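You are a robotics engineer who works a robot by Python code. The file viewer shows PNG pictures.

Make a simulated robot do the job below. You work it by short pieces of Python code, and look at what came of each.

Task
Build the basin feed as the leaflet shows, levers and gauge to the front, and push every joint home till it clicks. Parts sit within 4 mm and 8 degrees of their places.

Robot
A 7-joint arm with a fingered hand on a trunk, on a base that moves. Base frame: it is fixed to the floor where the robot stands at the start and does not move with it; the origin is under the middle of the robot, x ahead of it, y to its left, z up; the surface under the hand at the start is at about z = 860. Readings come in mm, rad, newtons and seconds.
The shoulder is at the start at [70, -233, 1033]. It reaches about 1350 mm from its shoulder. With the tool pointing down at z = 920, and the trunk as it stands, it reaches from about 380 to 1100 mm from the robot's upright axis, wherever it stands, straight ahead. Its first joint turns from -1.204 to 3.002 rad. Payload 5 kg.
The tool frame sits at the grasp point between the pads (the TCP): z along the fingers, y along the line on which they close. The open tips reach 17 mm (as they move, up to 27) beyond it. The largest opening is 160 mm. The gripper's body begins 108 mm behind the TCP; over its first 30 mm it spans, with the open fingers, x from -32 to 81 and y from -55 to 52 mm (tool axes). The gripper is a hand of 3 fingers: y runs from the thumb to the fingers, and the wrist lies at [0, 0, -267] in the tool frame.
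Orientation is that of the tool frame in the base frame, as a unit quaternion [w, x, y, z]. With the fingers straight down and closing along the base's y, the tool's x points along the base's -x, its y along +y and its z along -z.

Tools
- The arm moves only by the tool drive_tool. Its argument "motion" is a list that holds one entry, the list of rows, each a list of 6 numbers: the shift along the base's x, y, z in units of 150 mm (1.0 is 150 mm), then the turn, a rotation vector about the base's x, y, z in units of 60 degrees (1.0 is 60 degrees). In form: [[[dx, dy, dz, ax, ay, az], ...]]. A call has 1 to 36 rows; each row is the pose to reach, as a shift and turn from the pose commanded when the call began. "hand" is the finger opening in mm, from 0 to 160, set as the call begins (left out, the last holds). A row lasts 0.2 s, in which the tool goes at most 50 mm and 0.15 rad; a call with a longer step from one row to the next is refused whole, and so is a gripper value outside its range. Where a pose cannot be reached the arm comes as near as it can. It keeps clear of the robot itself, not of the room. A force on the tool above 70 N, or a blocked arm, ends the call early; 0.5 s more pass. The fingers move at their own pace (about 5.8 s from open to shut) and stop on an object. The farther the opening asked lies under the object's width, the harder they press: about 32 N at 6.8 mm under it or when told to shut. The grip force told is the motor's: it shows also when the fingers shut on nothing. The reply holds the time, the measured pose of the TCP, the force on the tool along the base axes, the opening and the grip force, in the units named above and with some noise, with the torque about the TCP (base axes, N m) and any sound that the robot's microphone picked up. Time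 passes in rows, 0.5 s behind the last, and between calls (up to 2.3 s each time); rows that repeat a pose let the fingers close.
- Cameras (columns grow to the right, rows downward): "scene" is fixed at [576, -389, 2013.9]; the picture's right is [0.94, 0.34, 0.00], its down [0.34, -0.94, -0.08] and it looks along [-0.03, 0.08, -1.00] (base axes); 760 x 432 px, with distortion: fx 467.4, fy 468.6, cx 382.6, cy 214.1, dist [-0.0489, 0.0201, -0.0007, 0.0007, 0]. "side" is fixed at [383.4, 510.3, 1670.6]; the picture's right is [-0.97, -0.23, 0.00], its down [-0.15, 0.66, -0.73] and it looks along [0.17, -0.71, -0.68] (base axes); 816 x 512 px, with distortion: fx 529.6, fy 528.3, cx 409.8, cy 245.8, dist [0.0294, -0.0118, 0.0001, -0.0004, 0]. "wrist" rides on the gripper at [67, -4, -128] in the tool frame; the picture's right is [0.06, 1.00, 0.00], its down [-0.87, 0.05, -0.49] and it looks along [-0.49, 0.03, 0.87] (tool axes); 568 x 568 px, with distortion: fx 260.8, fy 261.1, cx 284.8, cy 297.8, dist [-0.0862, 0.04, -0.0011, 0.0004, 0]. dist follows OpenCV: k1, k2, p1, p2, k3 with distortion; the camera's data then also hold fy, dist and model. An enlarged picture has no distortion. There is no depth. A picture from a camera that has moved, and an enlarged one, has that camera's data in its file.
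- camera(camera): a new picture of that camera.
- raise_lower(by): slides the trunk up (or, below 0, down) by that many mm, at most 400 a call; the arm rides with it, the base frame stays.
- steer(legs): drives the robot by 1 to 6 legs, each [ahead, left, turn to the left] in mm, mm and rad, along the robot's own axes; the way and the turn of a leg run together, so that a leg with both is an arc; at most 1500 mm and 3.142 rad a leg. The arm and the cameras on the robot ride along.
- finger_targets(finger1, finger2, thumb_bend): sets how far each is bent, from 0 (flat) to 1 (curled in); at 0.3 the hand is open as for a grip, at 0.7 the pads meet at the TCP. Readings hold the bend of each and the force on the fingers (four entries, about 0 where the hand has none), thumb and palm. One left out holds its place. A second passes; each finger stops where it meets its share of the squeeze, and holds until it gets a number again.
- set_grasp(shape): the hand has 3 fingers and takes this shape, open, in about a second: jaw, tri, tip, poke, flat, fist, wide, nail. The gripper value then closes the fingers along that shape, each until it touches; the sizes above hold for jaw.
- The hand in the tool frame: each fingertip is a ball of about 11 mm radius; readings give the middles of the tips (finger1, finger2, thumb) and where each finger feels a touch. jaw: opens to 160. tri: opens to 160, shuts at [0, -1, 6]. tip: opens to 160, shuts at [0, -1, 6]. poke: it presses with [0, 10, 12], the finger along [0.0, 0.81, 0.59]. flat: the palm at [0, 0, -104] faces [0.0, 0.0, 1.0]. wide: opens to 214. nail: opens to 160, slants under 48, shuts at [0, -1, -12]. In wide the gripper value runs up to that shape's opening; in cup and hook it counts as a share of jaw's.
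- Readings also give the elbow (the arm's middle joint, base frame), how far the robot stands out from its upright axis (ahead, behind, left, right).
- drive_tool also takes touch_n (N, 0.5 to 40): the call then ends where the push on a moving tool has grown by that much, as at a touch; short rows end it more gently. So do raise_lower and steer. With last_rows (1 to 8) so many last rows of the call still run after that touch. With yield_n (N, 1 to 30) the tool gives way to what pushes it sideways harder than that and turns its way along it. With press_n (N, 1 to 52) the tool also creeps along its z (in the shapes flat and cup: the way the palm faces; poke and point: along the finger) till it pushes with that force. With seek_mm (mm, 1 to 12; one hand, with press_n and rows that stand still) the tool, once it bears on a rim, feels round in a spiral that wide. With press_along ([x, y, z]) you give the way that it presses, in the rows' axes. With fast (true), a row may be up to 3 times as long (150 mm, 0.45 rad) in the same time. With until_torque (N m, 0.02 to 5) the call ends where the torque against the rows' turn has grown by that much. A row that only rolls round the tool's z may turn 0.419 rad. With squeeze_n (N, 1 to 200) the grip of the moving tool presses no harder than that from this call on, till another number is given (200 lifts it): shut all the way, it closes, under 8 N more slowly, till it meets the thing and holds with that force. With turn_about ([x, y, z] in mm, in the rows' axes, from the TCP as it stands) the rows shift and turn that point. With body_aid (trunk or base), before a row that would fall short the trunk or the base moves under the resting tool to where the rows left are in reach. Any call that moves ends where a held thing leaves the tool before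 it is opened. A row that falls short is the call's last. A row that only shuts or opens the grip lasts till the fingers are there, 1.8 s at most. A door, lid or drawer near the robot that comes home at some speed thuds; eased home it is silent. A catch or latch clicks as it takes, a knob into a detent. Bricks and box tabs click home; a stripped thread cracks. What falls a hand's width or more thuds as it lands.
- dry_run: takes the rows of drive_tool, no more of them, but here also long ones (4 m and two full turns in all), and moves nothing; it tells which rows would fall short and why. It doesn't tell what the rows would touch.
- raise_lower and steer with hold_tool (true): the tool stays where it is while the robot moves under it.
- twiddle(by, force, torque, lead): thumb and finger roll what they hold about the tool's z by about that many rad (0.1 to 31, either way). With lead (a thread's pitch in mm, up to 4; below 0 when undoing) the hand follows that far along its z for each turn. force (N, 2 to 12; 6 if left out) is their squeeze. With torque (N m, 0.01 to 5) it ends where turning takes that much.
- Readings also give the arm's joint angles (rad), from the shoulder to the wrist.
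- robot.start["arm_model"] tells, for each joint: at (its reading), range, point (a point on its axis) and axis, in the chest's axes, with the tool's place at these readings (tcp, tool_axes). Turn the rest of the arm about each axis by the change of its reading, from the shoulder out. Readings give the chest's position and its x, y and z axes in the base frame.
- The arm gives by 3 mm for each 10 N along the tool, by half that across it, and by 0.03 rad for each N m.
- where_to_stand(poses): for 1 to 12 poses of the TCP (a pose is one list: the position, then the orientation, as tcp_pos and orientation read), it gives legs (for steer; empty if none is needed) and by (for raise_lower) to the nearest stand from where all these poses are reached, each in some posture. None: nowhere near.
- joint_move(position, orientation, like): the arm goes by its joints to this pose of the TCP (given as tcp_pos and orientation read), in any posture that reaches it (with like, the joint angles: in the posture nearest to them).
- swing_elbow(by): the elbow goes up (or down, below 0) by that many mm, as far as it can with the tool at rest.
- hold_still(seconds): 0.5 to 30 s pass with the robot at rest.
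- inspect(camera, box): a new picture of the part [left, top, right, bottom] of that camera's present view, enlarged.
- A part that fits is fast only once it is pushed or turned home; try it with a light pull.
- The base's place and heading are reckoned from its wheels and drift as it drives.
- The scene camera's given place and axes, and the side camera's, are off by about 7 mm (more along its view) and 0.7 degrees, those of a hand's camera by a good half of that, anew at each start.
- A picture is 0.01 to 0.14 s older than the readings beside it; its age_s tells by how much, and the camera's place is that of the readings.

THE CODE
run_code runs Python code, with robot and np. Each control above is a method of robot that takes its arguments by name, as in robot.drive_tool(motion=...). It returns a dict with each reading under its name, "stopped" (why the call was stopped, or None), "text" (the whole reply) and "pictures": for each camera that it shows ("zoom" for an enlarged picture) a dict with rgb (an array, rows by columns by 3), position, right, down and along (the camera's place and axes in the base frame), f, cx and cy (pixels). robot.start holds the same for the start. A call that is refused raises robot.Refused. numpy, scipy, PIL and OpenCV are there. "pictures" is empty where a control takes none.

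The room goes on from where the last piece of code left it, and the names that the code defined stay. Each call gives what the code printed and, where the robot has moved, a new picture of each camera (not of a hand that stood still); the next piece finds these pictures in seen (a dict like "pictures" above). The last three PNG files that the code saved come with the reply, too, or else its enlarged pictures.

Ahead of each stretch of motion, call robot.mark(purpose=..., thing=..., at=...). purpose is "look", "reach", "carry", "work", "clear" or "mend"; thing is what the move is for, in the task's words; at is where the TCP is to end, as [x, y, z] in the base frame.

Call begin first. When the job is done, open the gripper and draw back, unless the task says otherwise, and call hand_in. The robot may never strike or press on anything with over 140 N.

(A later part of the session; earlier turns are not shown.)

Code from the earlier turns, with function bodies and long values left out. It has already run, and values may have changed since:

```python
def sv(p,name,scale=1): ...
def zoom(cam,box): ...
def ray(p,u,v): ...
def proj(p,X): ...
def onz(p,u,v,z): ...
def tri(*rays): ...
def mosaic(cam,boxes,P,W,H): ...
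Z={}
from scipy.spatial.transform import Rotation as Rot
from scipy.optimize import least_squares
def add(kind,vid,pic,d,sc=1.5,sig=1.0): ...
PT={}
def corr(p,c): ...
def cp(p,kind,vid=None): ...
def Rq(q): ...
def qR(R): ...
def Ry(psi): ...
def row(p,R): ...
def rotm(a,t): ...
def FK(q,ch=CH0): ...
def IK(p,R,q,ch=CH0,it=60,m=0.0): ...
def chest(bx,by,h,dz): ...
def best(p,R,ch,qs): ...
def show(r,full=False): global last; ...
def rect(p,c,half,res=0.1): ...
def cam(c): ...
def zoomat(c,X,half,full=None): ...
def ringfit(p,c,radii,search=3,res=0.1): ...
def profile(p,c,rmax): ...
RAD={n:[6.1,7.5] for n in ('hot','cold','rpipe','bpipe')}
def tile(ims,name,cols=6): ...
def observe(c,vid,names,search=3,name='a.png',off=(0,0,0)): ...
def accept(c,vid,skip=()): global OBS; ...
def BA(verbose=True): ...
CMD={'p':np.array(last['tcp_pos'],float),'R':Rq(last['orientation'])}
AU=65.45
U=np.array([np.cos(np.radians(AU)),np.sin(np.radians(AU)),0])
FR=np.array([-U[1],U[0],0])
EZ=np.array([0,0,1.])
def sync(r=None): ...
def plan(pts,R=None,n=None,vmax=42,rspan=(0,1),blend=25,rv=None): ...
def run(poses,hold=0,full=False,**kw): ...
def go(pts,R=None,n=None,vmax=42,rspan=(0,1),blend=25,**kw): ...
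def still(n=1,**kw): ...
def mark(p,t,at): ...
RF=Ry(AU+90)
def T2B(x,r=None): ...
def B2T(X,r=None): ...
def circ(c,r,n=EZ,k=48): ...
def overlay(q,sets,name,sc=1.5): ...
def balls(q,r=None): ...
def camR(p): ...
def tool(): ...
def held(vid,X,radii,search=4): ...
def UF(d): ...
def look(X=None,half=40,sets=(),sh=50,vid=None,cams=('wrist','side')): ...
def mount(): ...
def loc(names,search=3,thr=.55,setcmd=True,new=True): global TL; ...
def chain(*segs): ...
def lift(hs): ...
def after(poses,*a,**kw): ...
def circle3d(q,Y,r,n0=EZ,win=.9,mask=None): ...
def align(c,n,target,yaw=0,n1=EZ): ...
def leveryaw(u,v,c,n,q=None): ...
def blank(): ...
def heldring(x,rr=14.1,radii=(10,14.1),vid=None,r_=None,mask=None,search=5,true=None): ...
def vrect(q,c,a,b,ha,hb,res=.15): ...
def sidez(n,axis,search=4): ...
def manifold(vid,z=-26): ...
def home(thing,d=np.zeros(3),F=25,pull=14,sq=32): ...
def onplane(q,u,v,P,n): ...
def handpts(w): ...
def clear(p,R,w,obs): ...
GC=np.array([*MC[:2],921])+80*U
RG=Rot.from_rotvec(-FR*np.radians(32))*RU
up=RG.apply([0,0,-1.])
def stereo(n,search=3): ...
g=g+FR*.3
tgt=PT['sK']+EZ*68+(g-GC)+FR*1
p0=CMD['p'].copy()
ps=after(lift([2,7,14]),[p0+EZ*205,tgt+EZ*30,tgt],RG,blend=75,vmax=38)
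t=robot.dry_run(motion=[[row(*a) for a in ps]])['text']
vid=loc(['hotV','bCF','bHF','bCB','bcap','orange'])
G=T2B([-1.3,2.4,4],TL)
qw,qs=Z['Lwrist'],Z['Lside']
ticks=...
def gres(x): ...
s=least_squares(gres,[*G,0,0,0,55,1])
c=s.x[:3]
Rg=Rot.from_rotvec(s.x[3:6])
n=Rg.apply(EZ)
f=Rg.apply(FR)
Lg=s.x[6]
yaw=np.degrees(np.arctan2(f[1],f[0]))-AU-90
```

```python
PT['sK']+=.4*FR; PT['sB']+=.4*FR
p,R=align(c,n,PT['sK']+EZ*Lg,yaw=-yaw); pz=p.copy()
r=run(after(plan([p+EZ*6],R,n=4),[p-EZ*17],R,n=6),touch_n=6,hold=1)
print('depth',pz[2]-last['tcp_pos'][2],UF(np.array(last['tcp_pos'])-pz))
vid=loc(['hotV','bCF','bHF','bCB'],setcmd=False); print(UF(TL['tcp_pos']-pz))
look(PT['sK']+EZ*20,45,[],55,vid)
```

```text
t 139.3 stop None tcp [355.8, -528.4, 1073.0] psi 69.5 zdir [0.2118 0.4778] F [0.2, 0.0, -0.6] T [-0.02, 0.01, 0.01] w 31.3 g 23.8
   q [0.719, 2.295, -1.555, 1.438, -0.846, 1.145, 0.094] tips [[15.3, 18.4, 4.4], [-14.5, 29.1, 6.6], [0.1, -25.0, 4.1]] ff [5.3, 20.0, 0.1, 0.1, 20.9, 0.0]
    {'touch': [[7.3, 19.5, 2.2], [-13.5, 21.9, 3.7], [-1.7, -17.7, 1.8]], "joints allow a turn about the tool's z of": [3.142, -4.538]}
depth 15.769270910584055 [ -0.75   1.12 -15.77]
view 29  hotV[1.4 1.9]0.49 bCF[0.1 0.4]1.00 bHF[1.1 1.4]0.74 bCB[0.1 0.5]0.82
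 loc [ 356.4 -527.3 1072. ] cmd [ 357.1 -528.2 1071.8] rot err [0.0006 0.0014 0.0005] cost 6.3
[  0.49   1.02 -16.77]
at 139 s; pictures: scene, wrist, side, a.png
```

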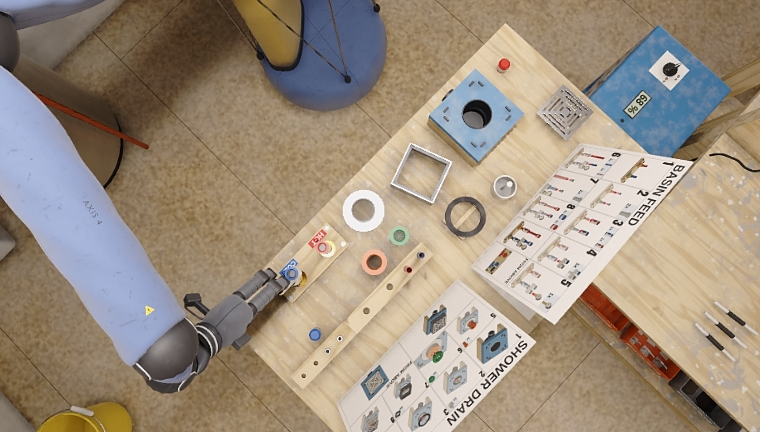

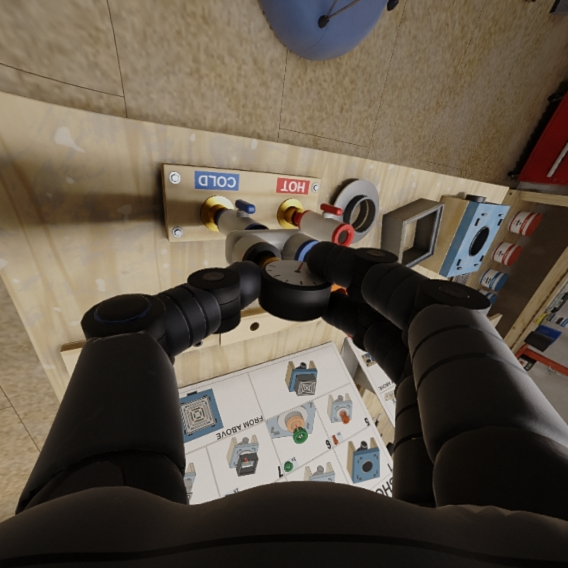

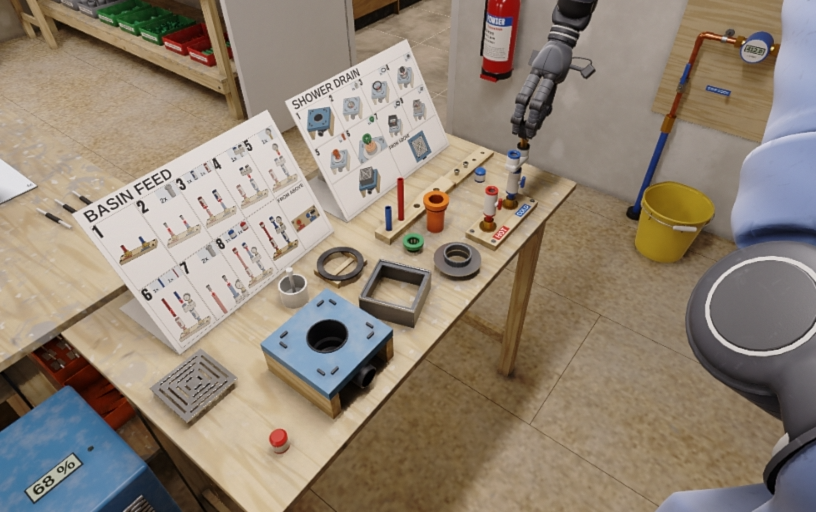

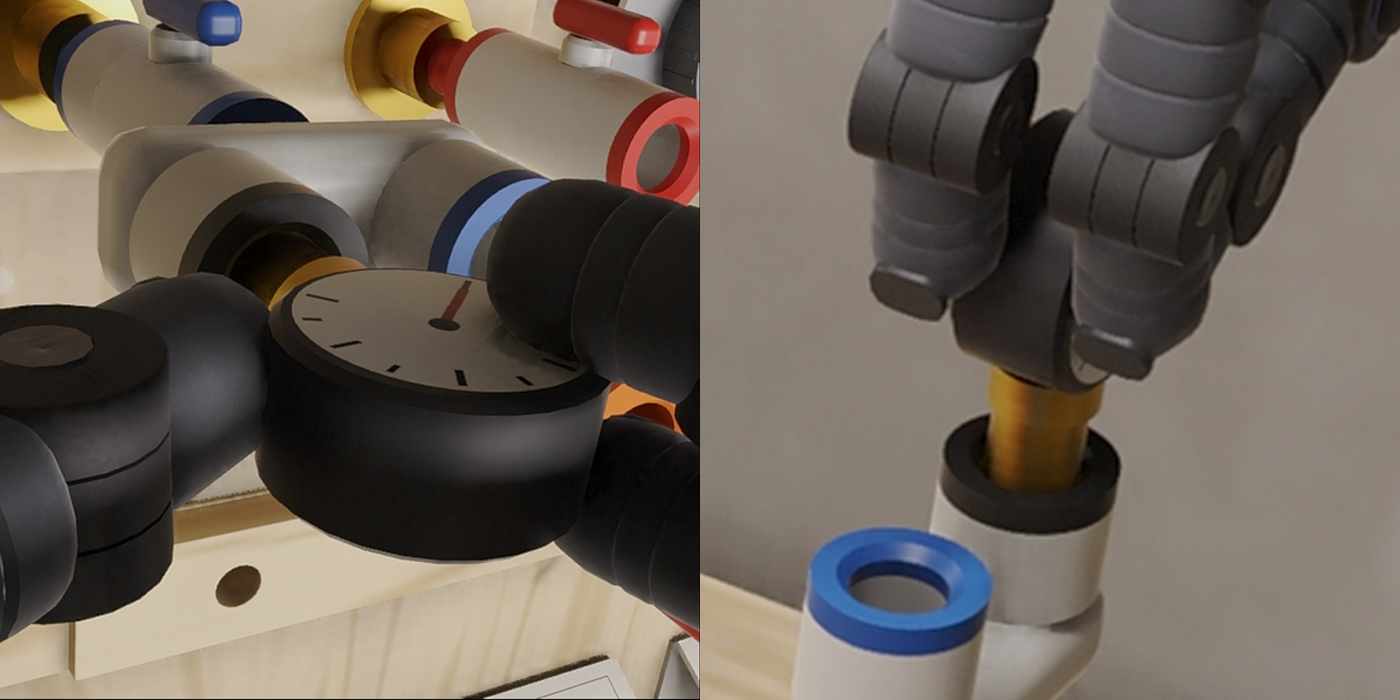

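```python
home('gauge',-.5*FR,F=16,pull=9,sq=24)
vid=loc(['hotV','bCF','bHF','bCB'],setcmd=False); print(UF(TL['tcp_pos']-pz))
look(PT['sK']+EZ*20,45,[],55,vid,cams=('wrist',))
```

```text
t 141.3 stop None tcp [357.4, -529.9, 1066.2] psi 70.1 zdir [0.2186 0.482 ] F [-0.7, -1.9, 14.9] T [0.12, -0.11, 0.03] w 31.8 g 23.9
   q [0.73, 2.283, -1.567, 1.426, -0.838, 1.147, 0.093] tips [[15.3, 18.4, 4.4], [-14.7, 31.1, 4.9], [-0.2, -22.4, 3.1]] ff [5.6, 22.2, 0.0, 0.0, 17.8, 0.0]
    {'mean force': [-0.6, -1.89, 13.65], 'touch': [[7.3, 20.5, 2.6], [-14.0, 24.8, 4.0], [-1.1, -13.0, 0.9]], "joints allow a turn about the tool's z of": [3.142, -4.538], 'heard': 'snap'}
depth 22.56927091058401
t 142.6 stop None tcp [358.4, -529.3, 1067.0] psi 69.8 zdir [0.2085 0.4768] F [-1.0, -1.0, -7.4] T [-0.17, 0.11, 0.02] w 30.9 g 23.7
   q [0.719, 2.29, -1.557, 1.436, -0.845, 1.138, 0.096] tips [[15.5, 18.4, 5.2], [-14.4, 29.8, 4.5], [0.4, -24.4, 4.9]] ff [5.4, 19.6, 0.0, 0.0, 20.7, 0.0]
    {'touch': [[7.4, 19.6, 3.7], [-14.5, 23.0, 3.1], [-1.1, -15.9, 2.2]], "joints allow a turn about the tool's z of": [3.142, -4.538]}
depth 21.769270910584055
view 30  hotV[-2.8 -0.2]0.45 bCF[-0.3  2.5]0.96 bHF[-0.3  2.9]0.74 bCB[-0.4  2.8]0.75
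 loc [ 358.3 -529.1 1068. ] cmd [ 357.6 -528.4 1080.8] rot err [-0.0031  0.0032 -0.0007] cost 6.8
[ -0.35  -1.39 -20.81]
at 143 s; pictures: scene, wrist, side, a.png
```

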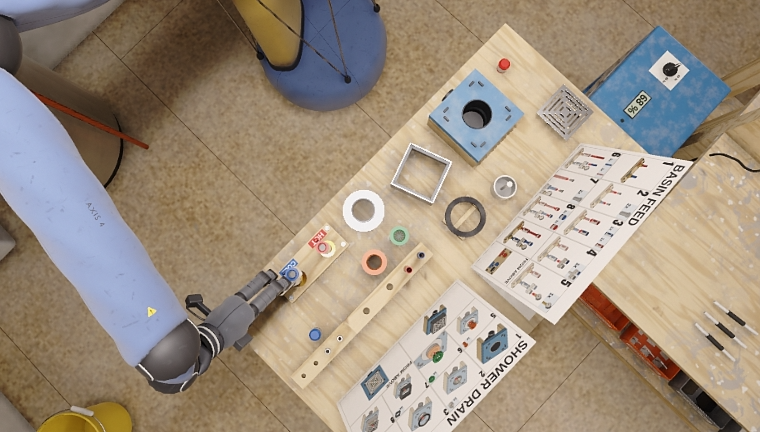

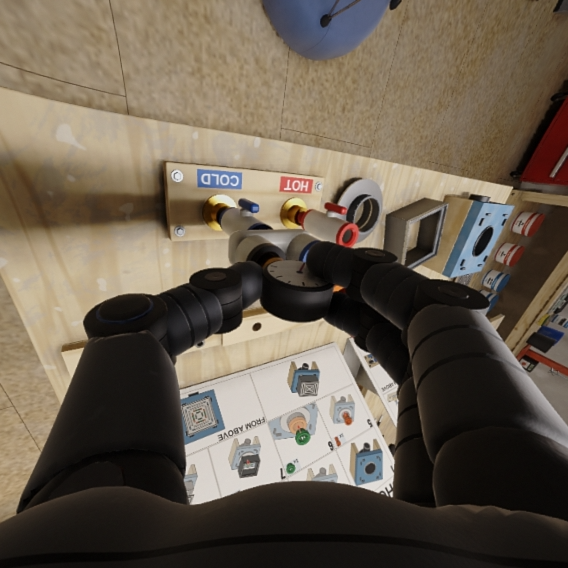

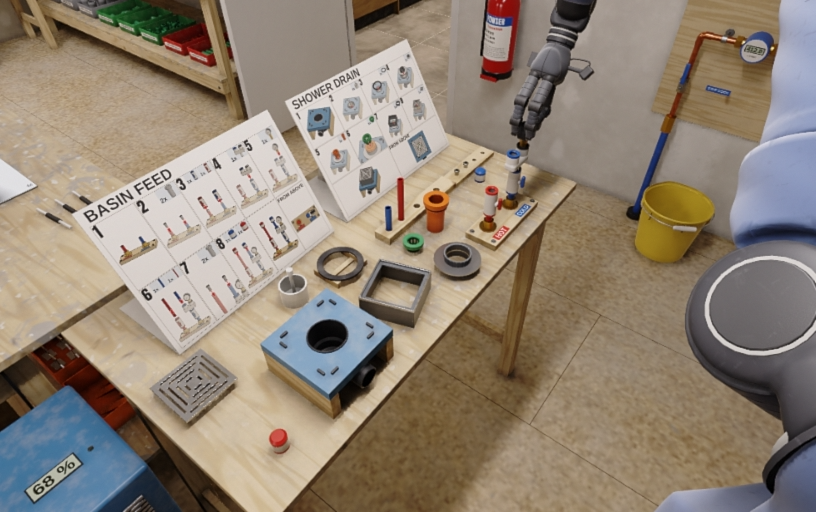

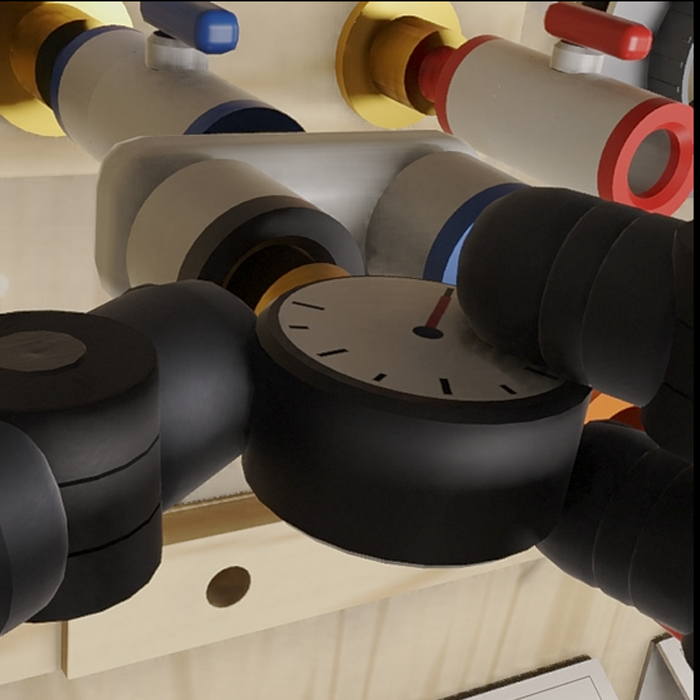

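```python
qw=Z['Lwrist']
def dial(q,ticks,c0):
    def res(x):
        R=Rot.from_rotvec(EZ*x[3]); return np.concatenate([proj(q,x[:3]+R.apply(10.3*FR+rr*(np.sin(np.radians(a))*U+np.cos(np.radians(a))*EZ)))[0]-[u,v] for a,rr,u,v in ticks])
    s=least_squares(res,[*c0,0]); return UF(s.x[:3]-PT['sK']),np.degrees(s.x[3]),np.abs(s.fun).max()
d=dial(qw,[(0,0,428,331),(-135,14.4,308,306),(-108,15.3,299,328),(-81,14.4,331,353),(-54,15.3,379,378),(-27,14.4,446,386),(0,15.3,509,390)],PT['sK']+EZ*33); print(d)
assert abs(d[1])<5
CMD['p']=TL['tcp_pos']+EZ*1.5; CMD['R']=Rq(TL['orientation'])
mark('clear','gauge',CMD['p']+up*50)
r=still(3,hand=48)
g=PT['rpipe']-5*FR-EZ*14.5
r=go([CMD['p']+up*48],n=4)
mark('reach','red pipe',g)
r=go([CMD['p']*.5+(g+EZ*130)*.5+EZ*25,g+EZ*105,g+EZ*48],RF,blend=45,hand=20,rspan=(0,.95),hold=1)
vid=loc(['rpipe','bpipe','orange','i1','bHB','hotV'],4)
q=cp(zoomat('wrist',PT['rpipe'],15),'wrist',vid); Y=ringfit(q,PT['rpipe'],RAD['rpipe'])[0]; print(circle3d(q,Y,7.5,win=.5), UF(Y-PT['rpipe']))
look(PT['coldV']+EZ*20,45,[],100,vid,cams=('side',))
```

```text
(array([-0.7 , -0.53, 36.31]), np.float64(-0.4301905649984886), np.float64(1.0141927664927834))
t 145.4 stop None tcp [357.0, -528.4, 1068.2] psi 69.7 zdir [0.2061 0.4716] F [-0.3, 0.7, 0.0] T [0.0, 0.01, -0.01] w 49.9 g 0.1
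   q [0.717, 2.29, -1.553, 1.44, -0.845, 1.131, 0.099] tips [[15.1, 34.8, 4.8], [-15.2, 34.1, 6.1], [-0.4, -36.6, 3.5]] ff [0.0, 0.0, 0.0, 0.1, 0.1, 0.0]
    {'mean force': [-0.39, -0.14, -0.63], "joints allow a turn about the tool's z of": [3.142, -4.538]}
t 146.7 stop None tcp [347.8, -550.5, 1109.1] psi 69.9 zdir [0.2141 0.4756] F [-0.7, -0.4, -0.5] T [0.01, -0.03, 0.03] w 49.9 g 0.1
   q [0.639, 2.304, -1.543, 1.37, -0.846, 1.237, 0.051] tips [[15.1, 34.8, 4.8], [-15.2, 34.1, 6.1], [-0.4, -36.6, 3.5]] ff [0.0, 0.0, 0.0, 0.0, 0.0, 0.0]
    {"joints allow a turn about the tool's z of": [3.316, -4.538]}
t 150.7 stop None tcp [613.5, -398.5, 1027.8] psi 155.3 zdir [-0.0055  0.0012] F [0.5, -0.2, -0.1] T [-0.03, -0.01, 0.01] w 20.7 g 0.0
   q [-0.059, 2.314, -0.918, 1.738, -0.506, 0.593, -0.674] tips [[14.8, 20.3, 6.1], [-14.3, 20.2, 6.5], [0.0, -21.3, 5.6]] ff [0.0, 0.0, 0.0, 0.1, 0.0, 0.1]
    {"joints allow a turn about the tool's z of": [4.014, -2.793]}
view 31  rpipe[-0.2 -0.6]1.06 bpipe[-0.5 -0.6]1.01 orange[ 0.  -0.8]0.74 bHB[-0.1 -0.2]0.62
 loc [ 614.6 -397.7 1027.6] cmd [ 614.5 -399.  1027.8] rot err [0.0005 0.004  0.0008] cost 7.3
(array([ 609.94163122, -396.92484557,  994.26517939]), array([-0.00852249, -0.00003795,  0.99996368]), np.float64(7.51836428462651), np.float64(0.009035244503369455)) [0. 0. 0.]
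at 151 s; pictures: scene, wrist, side, a.png
```

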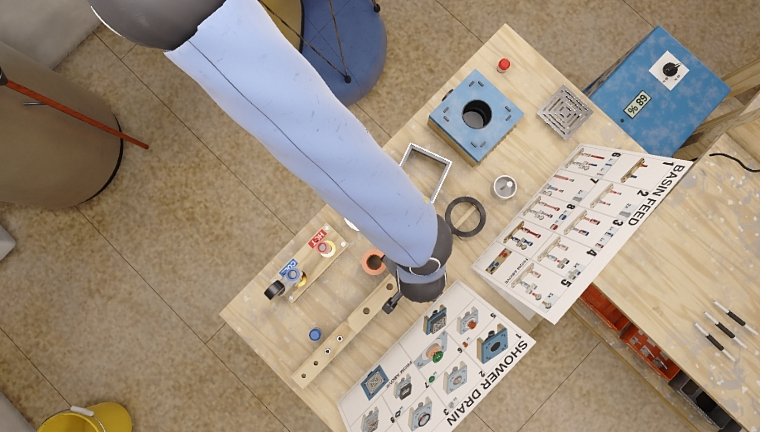

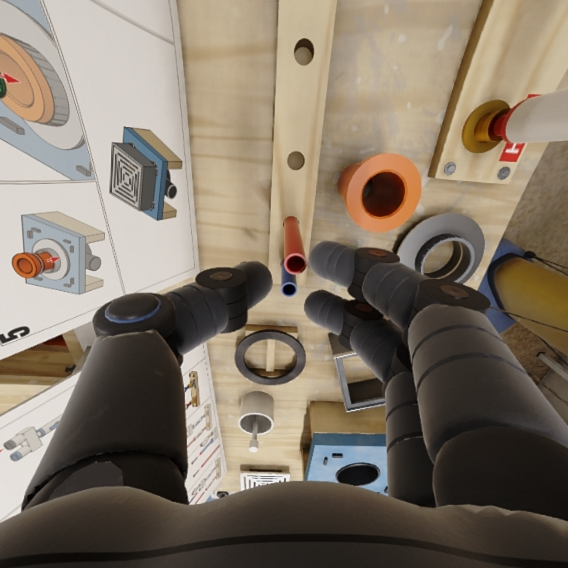

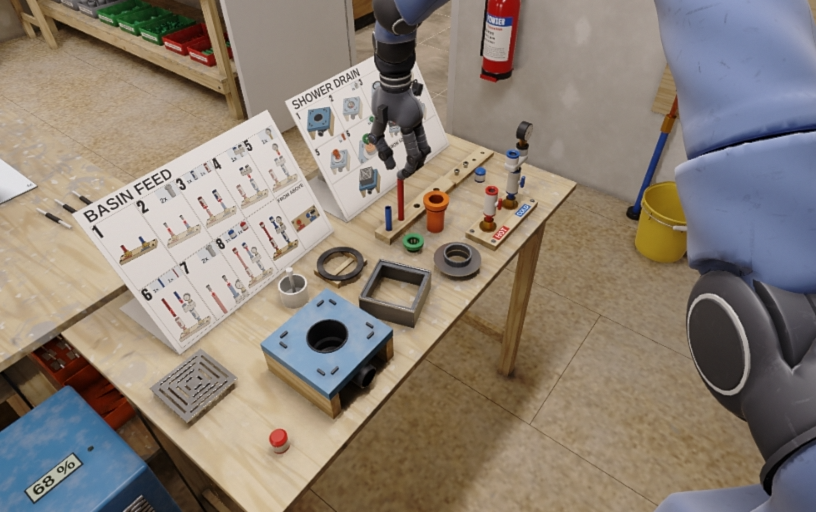

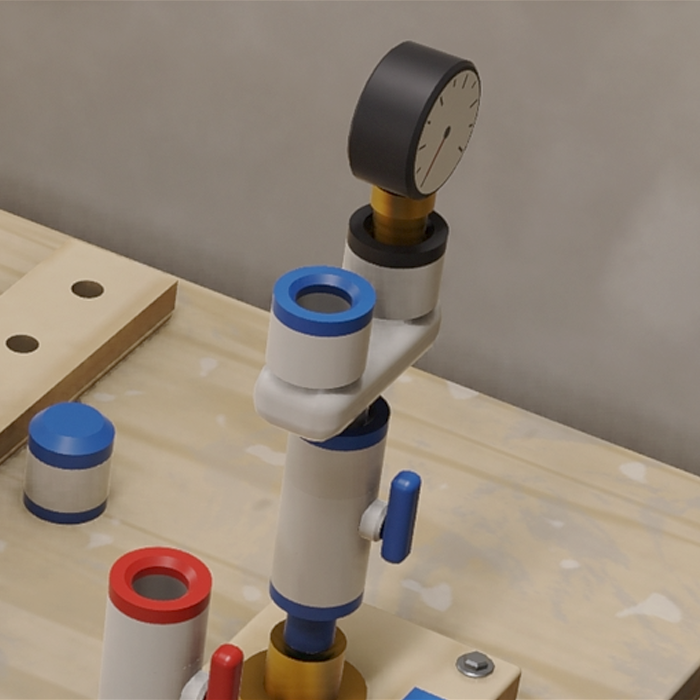

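```python
X,e=tri(ray(Z['Lside'],447,132),(PT['sK']+10.3*FR,EZ)); print('gauge centre over socket',X[2]-PT['sK'][2],e)
CMD['p']=np.array([614.2,-398.2,1027.7])
r=go([g+EZ*25,g],RF,n=7,blend=10)
r=still(6,hand=0,squeeze_n=8)
vid=loc(['orange','bHB'],setcmd=False)
def pipe(vid,z): return heldring([0,5,z],7.5,(6.1,7.5),vid,TL,true=7.52)
c,n=pipe(vid,-14.5)
look(T2B([0,4,0],TL),28,[],40,vid)
```

```text
gauge centre over socket 34.880153116018164 [1.5, 1.5]
t 152.9 stop None tcp [612.9, -397.6, 979.4] psi 155.3 zdir [-0.0055  0.0012] F [-1.2, 0.6, 0.0] T [0.01, 0.0, -0.01] w 20.7 g 0.1
   q [-0.084, 2.251, -0.915, 1.733, -0.496, 0.532, -0.672] tips [[14.8, 20.3, 6.1], [-14.3, 20.2, 6.5], [0.0, -21.3, 5.6]] ff [0.1, 0.1, 0.0, 0.0, 0.1, 0.0]
    {"joints allow a turn about the tool's z of": [4.014, -2.793]}
t 155.5 stop None tcp [612.9, -397.8, 979.9] psi 155.3 zdir [-0.0055  0.0012] F [-0.5, -0.1, 0.0] T [0.0, 0.01, -0.02] w 0.1 g 8.3
   q [-0.084, 2.251, -0.915, 1.733, -0.496, 0.534, -0.672] tips [[14.9, 10.2, 5.8], [-14.6, 7.7, 5.0], [-0.2, -11.5, 4.0]] ff [3.4, 3.7, 0.0, 0.1, 6.5, 0.0]
    {'mean force': [0.06, -0.02, 0.1], 'touch': [[7.3, 7.9, 5.5], [-7.0, 5.5, 6.8], [0.8, -1.7, 4.7]], "joints allow a turn about the tool's z of": [4.014, -2.793]}
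view 32  orange[-0.2 -1.3]0.78 bHB[-0.5 -0.7]0.63
 loc [ 613.7 -398.   979.3] cmd [ 614.5 -399.   979.8] rot err [-0.0007  0.0048  0.    ] cost 6.1
ring [ 607.7 -397.   995. ] in tool [  1.6   5.9 -15.6] tilt U,F deg [-0.6  1.1] r 7.59 e 0.007 s 1.15
at 156 s; pictures: scene, wrist, side, a.png
```

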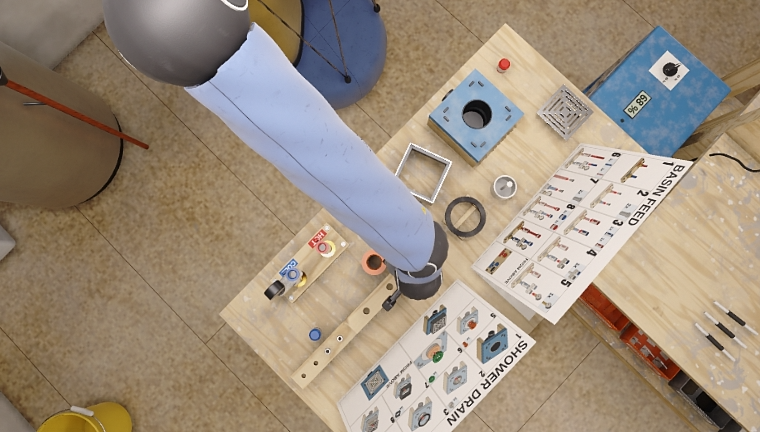

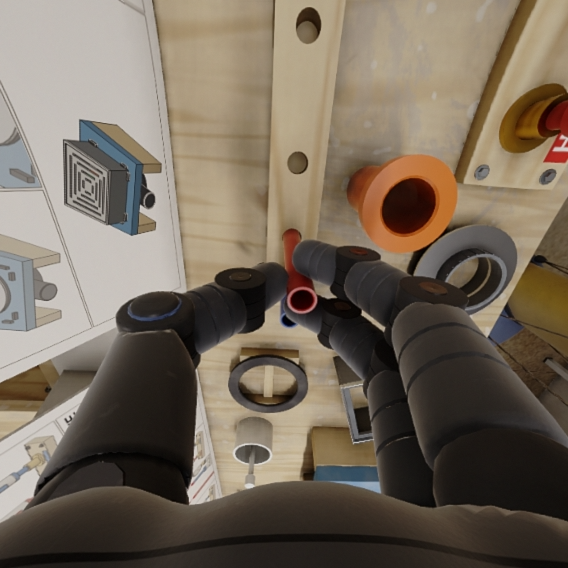

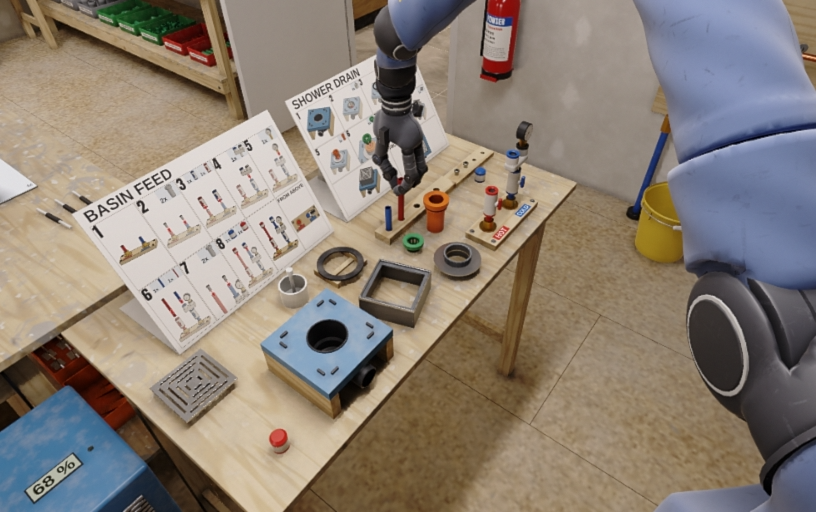

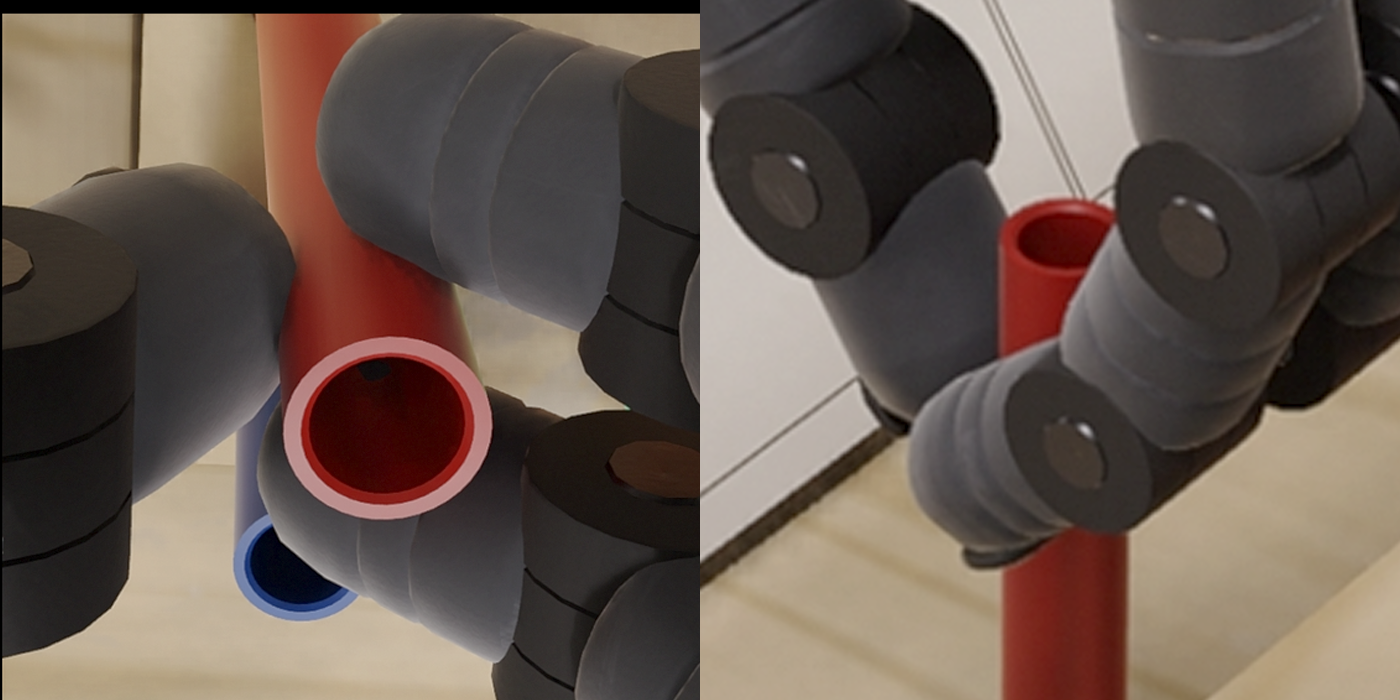

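```python
XB=stereo('sB'); sidez('sK',PT['sK']); XH=stereo('hotV')
G=PT['sK']+EZ*33
look(G-EZ*20,sets=[circ(G+10*FR,19.5,FR),circ(G-10*FR,19.5,FR),[G+10.3*FR],circ(PT['sK'],14.1),circ(PT['sB'],14.1)],sh=48,cams=('scene','side'))
```

```text
sB [ 379.8 -487.3 1034. ] [ 0.54 -2.8   0.18] [0.1, 0.1] [0.9, 0.55]
sK by side camera [ 360.8 -525.1 1034.5] [1.3, 1.3] 0.42
hotV [ 412.3 -414.2  984.2] [0.63 0.15 0.44] [0.1, 0.1] [0.84, 0.57]
at 156 s; pictures: a.png
```

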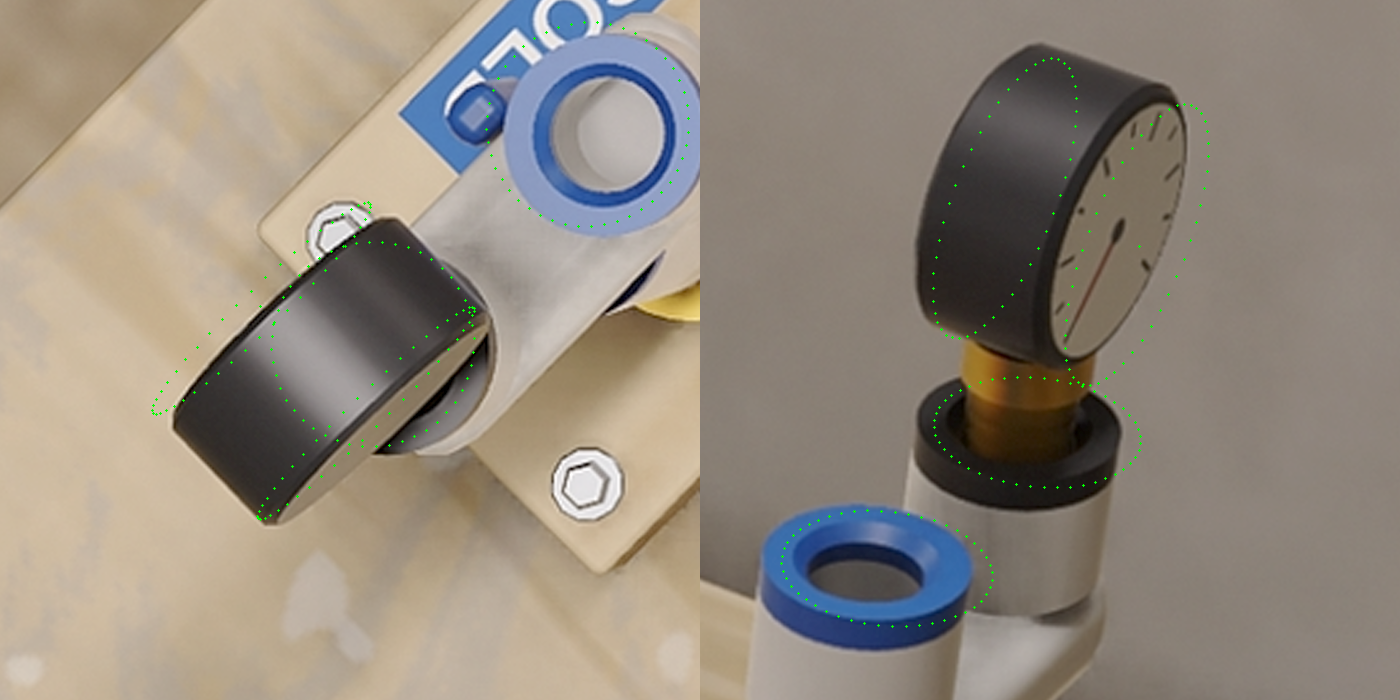

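```python
PT['sB']=XB; PT['sK']=XB-42*U; PT['hotV']=np.array([412.2,-414.6,984.0])
CMD['p']=np.array([613.4,-397.9,979.5])
tgt=PT['hotV']+EZ*126-5*FR
mark('carry','red pipe to the red valve',tgt-EZ*34)
p0=CMD['p'].copy()
r=run(after(lift([2,7,14]),[p0+EZ*170,tgt+EZ*32,tgt],RF,blend=60,vmax=35),hold=1)
vid=loc(['bHB','bHF','orange','bpipe','i1','bcap'])
c,n=pipe(vid,-15.5); print(UF(c-PT['hotV']),UF(c-n*128-PT['hotV']))
look(PT['hotV']+EZ*20,35,[circ(c-n*128,7.5,n,24),circ(PT['hotV'],14.1)],40,vid)
```

```text
t 159.8 stop None tcp [414.8, -417.3, 1109.3] psi 155.3 zdir [-0.0049  0.004 ] F [-1.0, 0.9, 0.2] T [0.0, -0.02, 0.0] w 0.1 g 7.8
   q [0.529, 2.452, -1.178, 1.941, -0.906, 0.529, -0.998] tips [[14.9, 10.2, 5.8], [-14.6, 7.7, 5.0], [0.5, -11.4, 4.4]] ff [3.5, 3.8, 0.0, 0.0, 6.5, 0.0]
    {'touch': [[6.5, 7.1, 6.6], [-7.2, 5.9, 5.7], [0.9, -2.4, 5.1]], "joints allow a turn about the tool's z of": [4.014, -2.094]}
view 33  bHB[-0.9 -0.7]0.77 bHF[-0.7 -0.6]0.77 orange[-1.  -1.2]0.75 bpipe[3. 3.]0.13 i1[-0.8 -0.4]0.90 bcap[-0.7 -0.3]0.58
 loc [ 414.5 -416.6 1110. ] cmd [ 416.7 -416.7 1110. ] rot err [ 0.0003  0.0042 -0.0011] cost 7.4
ring [ 407.9 -415.4 1125.6] in tool [  1.8   6.6 -15.5] tilt U,F deg [-0.8  2.7] r 7.52 e 0.007 s 1.08
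[ -2.57   3.6  141.59] [-0.69 -2.49 13.75]
at 160 s; pictures: scene, wrist, side, a.png
```

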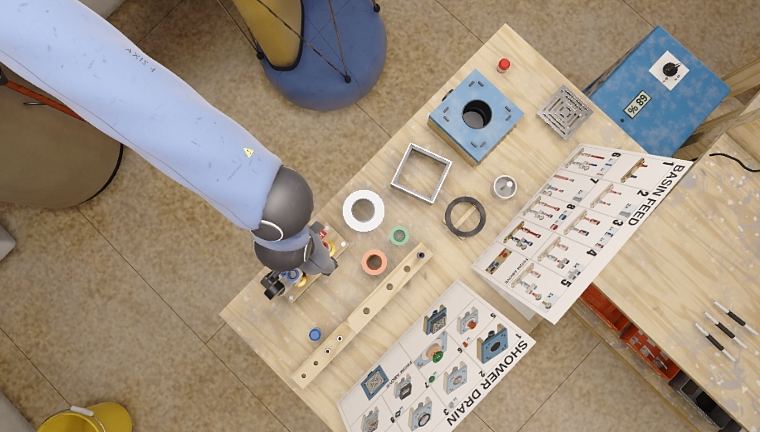

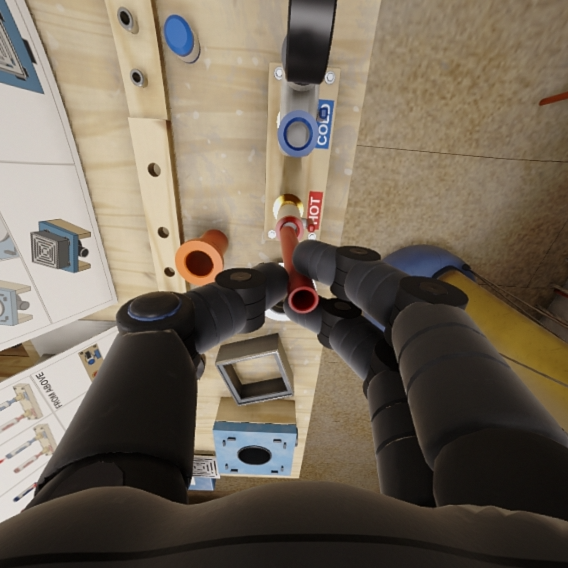

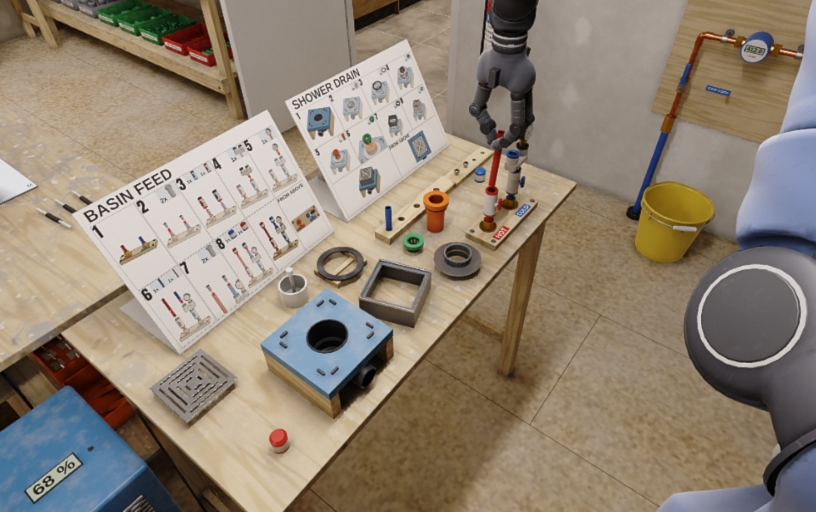

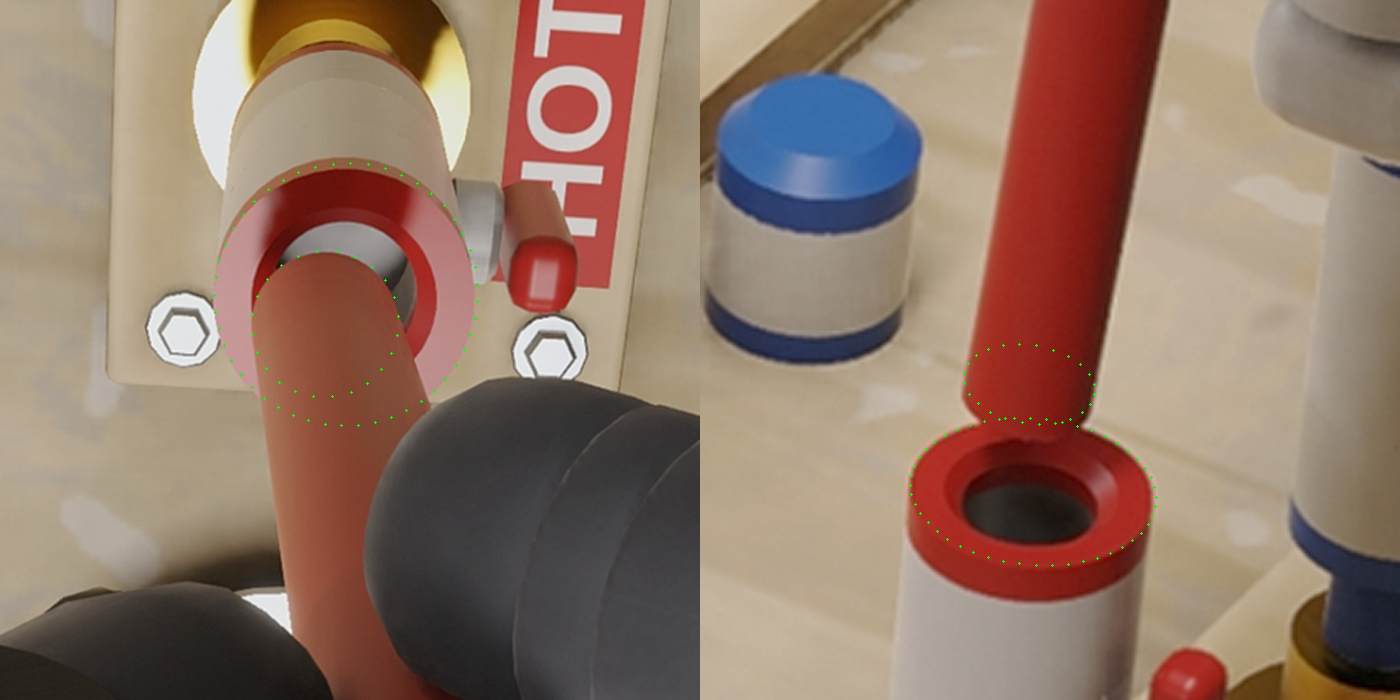

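```python
B,e=tri(ray(Z['Lwrist'],325,323),ray(Z['Lside'],328,399)); Lp=np.linalg.norm(c-B); n=(c-B)/Lp; print(UF(B-PT['hotV']),e,Lp)
p,R=align(c,n,PT['hotV']+.3*U+EZ*Lp); pz=p.copy()
r=run(after(plan([p+EZ*5],R,n=4),[p-EZ*17],R,n=6),touch_n=4,hold=1)
print('depth',pz[2]-last['tcp_pos'][2])
vid=loc(['bHB','bHF','orange','i1','bcap','sB'],setcmd=False)
c,n=pipe(vid,-15.5); print(UF(c-PT['hotV']),UF(c-n*Lp-PT['hotV']))
blank()
```

```text
[-0.41 -2.36 11.86] [0.1, 0.1] 129.89291622018928
t 162.2 stop None tcp [420.8, -416.2, 1081.1] psi 155.3 zdir [-0.0481  0.0047] F [0.5, 1.0, 0.0] T [0.03, 0.02, 0.01] w 0.1 g 8.3
   q [0.492, 2.4, -1.176, 1.925, -0.915, 0.51, -0.984] tips [[14.9, 10.2, 5.8], [-14.6, 7.7, 5.0], [0.5, -11.4, 4.4]] ff [3.5, 3.8, 0.0, 0.0, 6.4, 0.0]
    {'touch': [[7.3, 7.6, 6.2], [-6.7, 5.3, 7.0], [0.8, -2.7, 4.9]], "joints allow a turn about the tool's z of": [4.014, -2.269]}
depth 16.927471449534096
view 34  bHB[ 0.3 -0.4]0.90 bHF[ 0.7 -0.4]0.38 orange[ 0.  -1.1]0.69 i1[0.  0.1]0.89 bcap[0.1 0.2]0.57 sB[ 0.7 -0.6]0.87
 loc [ 421.3 -415.9 1081.4] cmd [ 418.2 -415.4 1081. ] rot err [-0.0002 -0.0027 -0.0003] cost 8.3
ring [ 416.  -414.9 1097.1] in tool [  1.5   6.  -15.5] tilt U,F deg [ 0.4 -1.3] r 7.52 e 0.005 s 1.24
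[  1.34  -3.55 113.1 ] [  0.36  -0.52 -16.75]
at 162 s; pictures: scene, wrist, side, a.png
```

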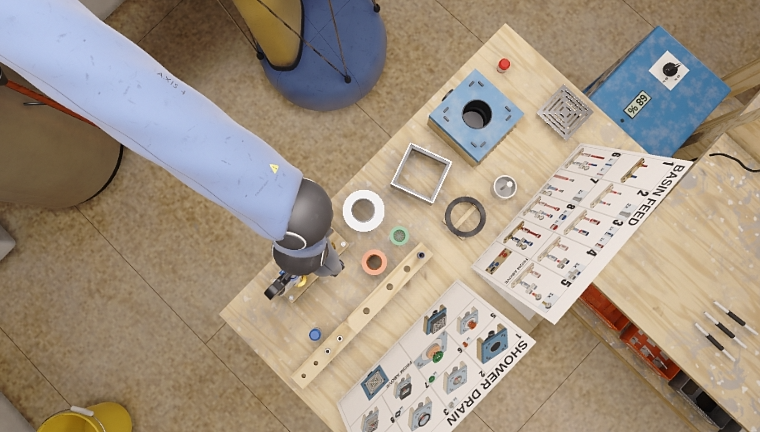

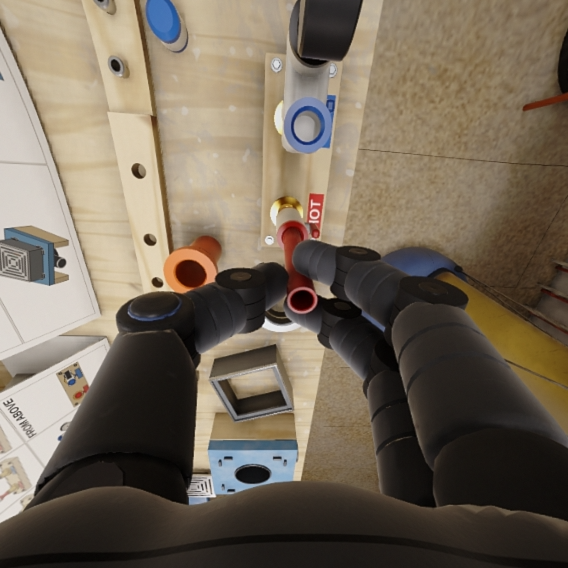

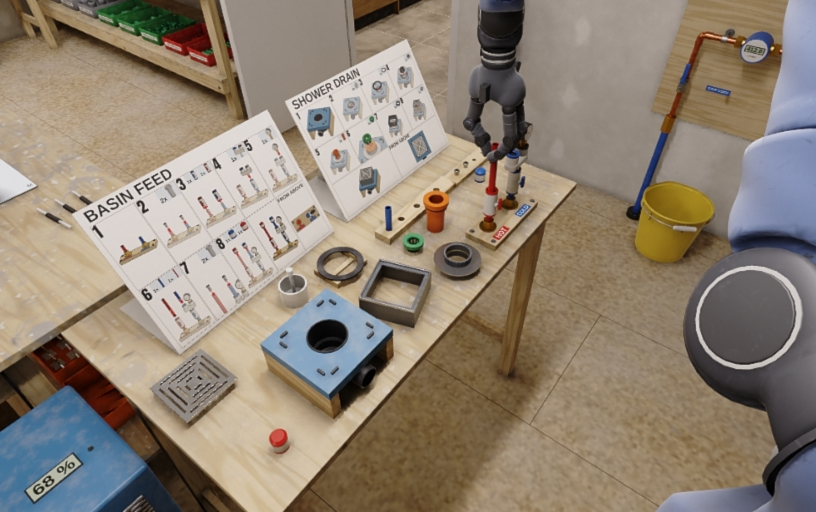

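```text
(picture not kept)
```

```python
mark('work','red pipe, pushed home',pz-EZ*22)
d=(PT['hot']+PT['hotV'])/2-c; d[2]=0; p1=CMD['p']+.85*d
r=go([p1-EZ*3,p1-EZ*12],n=7,blend=2,hand=0,squeeze_n=13,hold=1)
print('depth',pz[2]-last['tcp_pos'][2])
vid=loc(['bHB','orange','i1','bcap','sB'],setcmd=False)
c,n=pipe(vid,-17); print(UF(c-PT['hotV']),UF(c-n*Lp-PT['hotV']))
blank()
```

```text
t 163.9 stop None tcp [418.5, -416.6, 1073.2] psi 155.4 zdir [-0.0471  0.003 ] F [-0.2, 0.0, 12.4] T [-0.03, 0.08, -0.05] w 1.3 g 13.4
   q [0.497, 2.395, -1.192, 1.929, -0.906, 0.496, -0.984] tips [[14.5, 9.7, 5.2], [-14.7, 5.4, 5.0], [-0.7, -9.3, 3.1]] ff [10.4, 7.8, 0.0, 0.0, 12.0, 0.1]
    {'touch': [[8.6, 7.1, 4.4], [-7.0, 6.1, 2.8], [-0.4, 0.1, 4.3]], "joints allow a turn about the tool's z of": [4.014, -2.269], 'heard': 'snap'}
depth 24.82747144953396
view 35  bHB[-0.6 -0.9]0.91 orange[-0.2 -1.5]0.57 i1[-0.2 -1.4]0.83 bcap[-0.3 -1.5]0.60 sB[-0.4 -1.6]0.97
 loc [ 417.4 -416.1 1074.2] cmd [ 414.7 -415.6 1069. ] rot err [-0.003  -0.0034 -0.0008] cost 9.9
ring [ 409.7 -414.1 1093.2] in tool [  1.7   8.6 -18.6] tilt U,F deg [0.5 0.8] r 7.64 e 0.007 s 1.01
[ -0.54   2.46 109.22] [ -1.59   0.6  -20.66]
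at 164 s; pictures: scene, wrist, side, a.png
```

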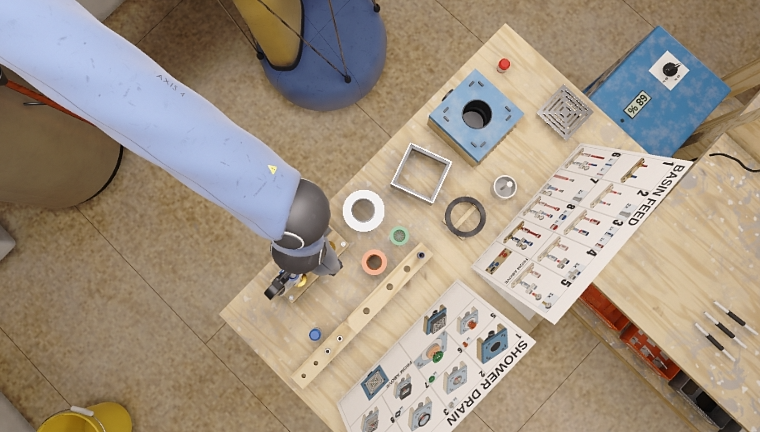

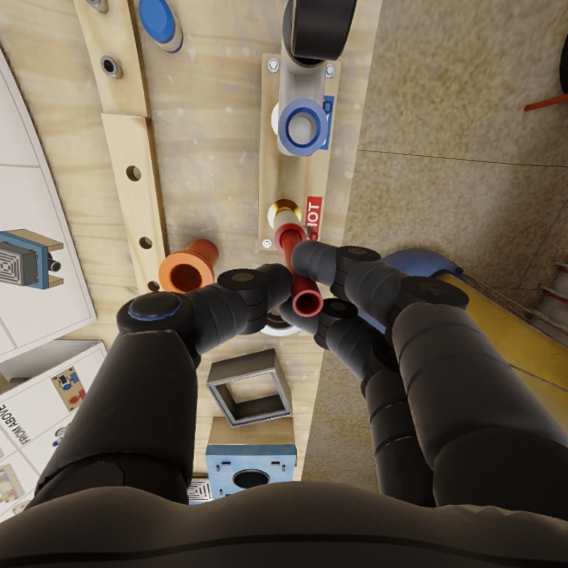

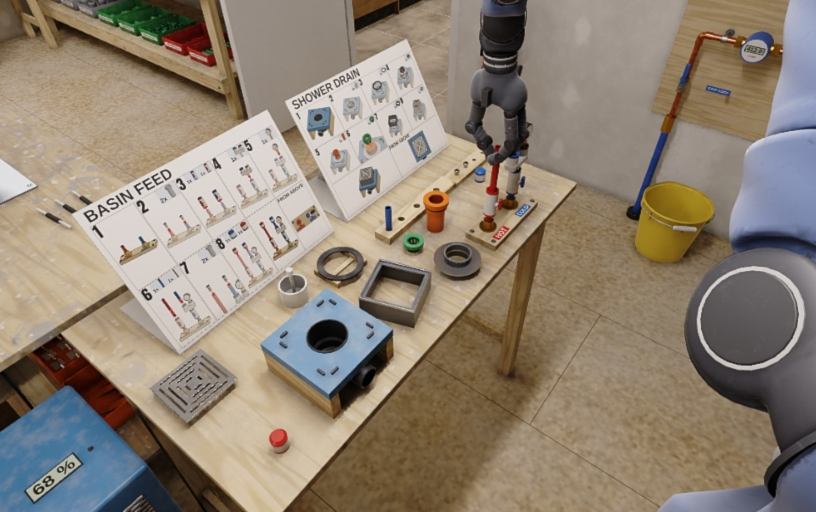

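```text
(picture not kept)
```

```python
r=go([CMD['p']+EZ*9.5-1.2*FR],n=4)
assert last['ft_force'][2]<-3.5 and last['tcp_pos'][2]<1077.5
sync(); CMD['p'][2]+=1
mark('clear','red pipe',CMD['p']+EZ*50)
r=still(3,hand=21)
RB=Ry(122); g=PT['bpipe']-RB.apply([0.5,5,0])-EZ*3
mark('reach','blue pipe',g)
r=go([CMD['p']+EZ*75,g+EZ*130,g+EZ*35],RB,blend=32,rspan=(.13,.95),hold=1)
PT['rTop']=np.array([411,-415,1092.]); RAD['rTop']=[6.1,7.5]; PT['rTop']=stereo('rTop',4)
vid=loc(['bpipe','orange','bHB'],4)
blank()
```

```text
t 165.2 stop None tcp [418.7, -417.1, 1075.7] psi 155.5 zdir [-0.0471  0.003 ] F [0.1, 0.1, -5.7] T [-0.03, 0.01, 0.02] w 0.0 g 13.0
   q [0.496, 2.4, -1.185, 1.93, -0.908, 0.501, -0.983] tips [[14.5, 10.4, 6.3], [-14.9, 5.0, 6.2], [0.0, -9.1, 3.9]] ff [9.2, 7.2, 0.0, 0.0, 8.0, 0.1]
    {'touch': [[8.2, 8.6, 6.4], [-7.0, 6.6, 4.6], [-0.2, -0.2, 3.5]], "joints allow a turn about the tool's z of": [4.014, -2.269]}
t 167.7 stop None tcp [418.5, -417.9, 1075.4] psi 155.5 zdir [-0.0465  0.0058] F [-0.3, 0.1, -0.4] T [0.0, 0.02, -0.01] w 21.8 g 0.0
   q [0.496, 2.396, -1.187, 1.929, -0.908, 0.501, -0.984] tips [[14.6, 20.9, 5.5], [-14.5, 26.0, 6.7], [0.3, -21.9, 5.6]] ff [0.6, 0.4, 0.1, 0.1, 0.1, 0.0]
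    {'mean force': [0.14, -0.41, -0.66], 'touch': [[5.4, 16.9, 6.1], [-6.3, 21.1, 7.9], None], "joints allow a turn about the tool's z of": [4.014, -2.269]}
t 171.4 stop None tcp [631.7, -356.8, 978.8] psi 122.2 zdir [0. 0.] F [0.6, 0.0, 0.2] T [0.03, 0.05, 0.03] w 20.1 g 0.0
   q [0.284, 2.044, -0.815, 1.744, -1.007, 0.358, -0.237] tips [[14.6, 20.9, 5.5], [-15.1, 21.1, 5.9], [0.3, -21.9, 5.6]] ff [0.1, 0.1, 0.0, 0.0, 0.0, 0.0]
    {"joints allow a turn about the tool's z of": [3.316, -3.316]}
rTop [ 407.6 -411.4 1092.5] [1.88 4.61 0.48] [0.0, 0.0] [0.85, 0.6]
view 36  bpipe[-0.8 -0.5]0.88 orange[-1.  -0.8]0.60
 loc [ 632.4 -356.8  979.2] cmd [ 631.9 -359.9  976.3] rot err [ 0.0005 -0.0022  0.0039] cost 2.0
at 171 s; pictures: scene, wrist, side, a.png
```

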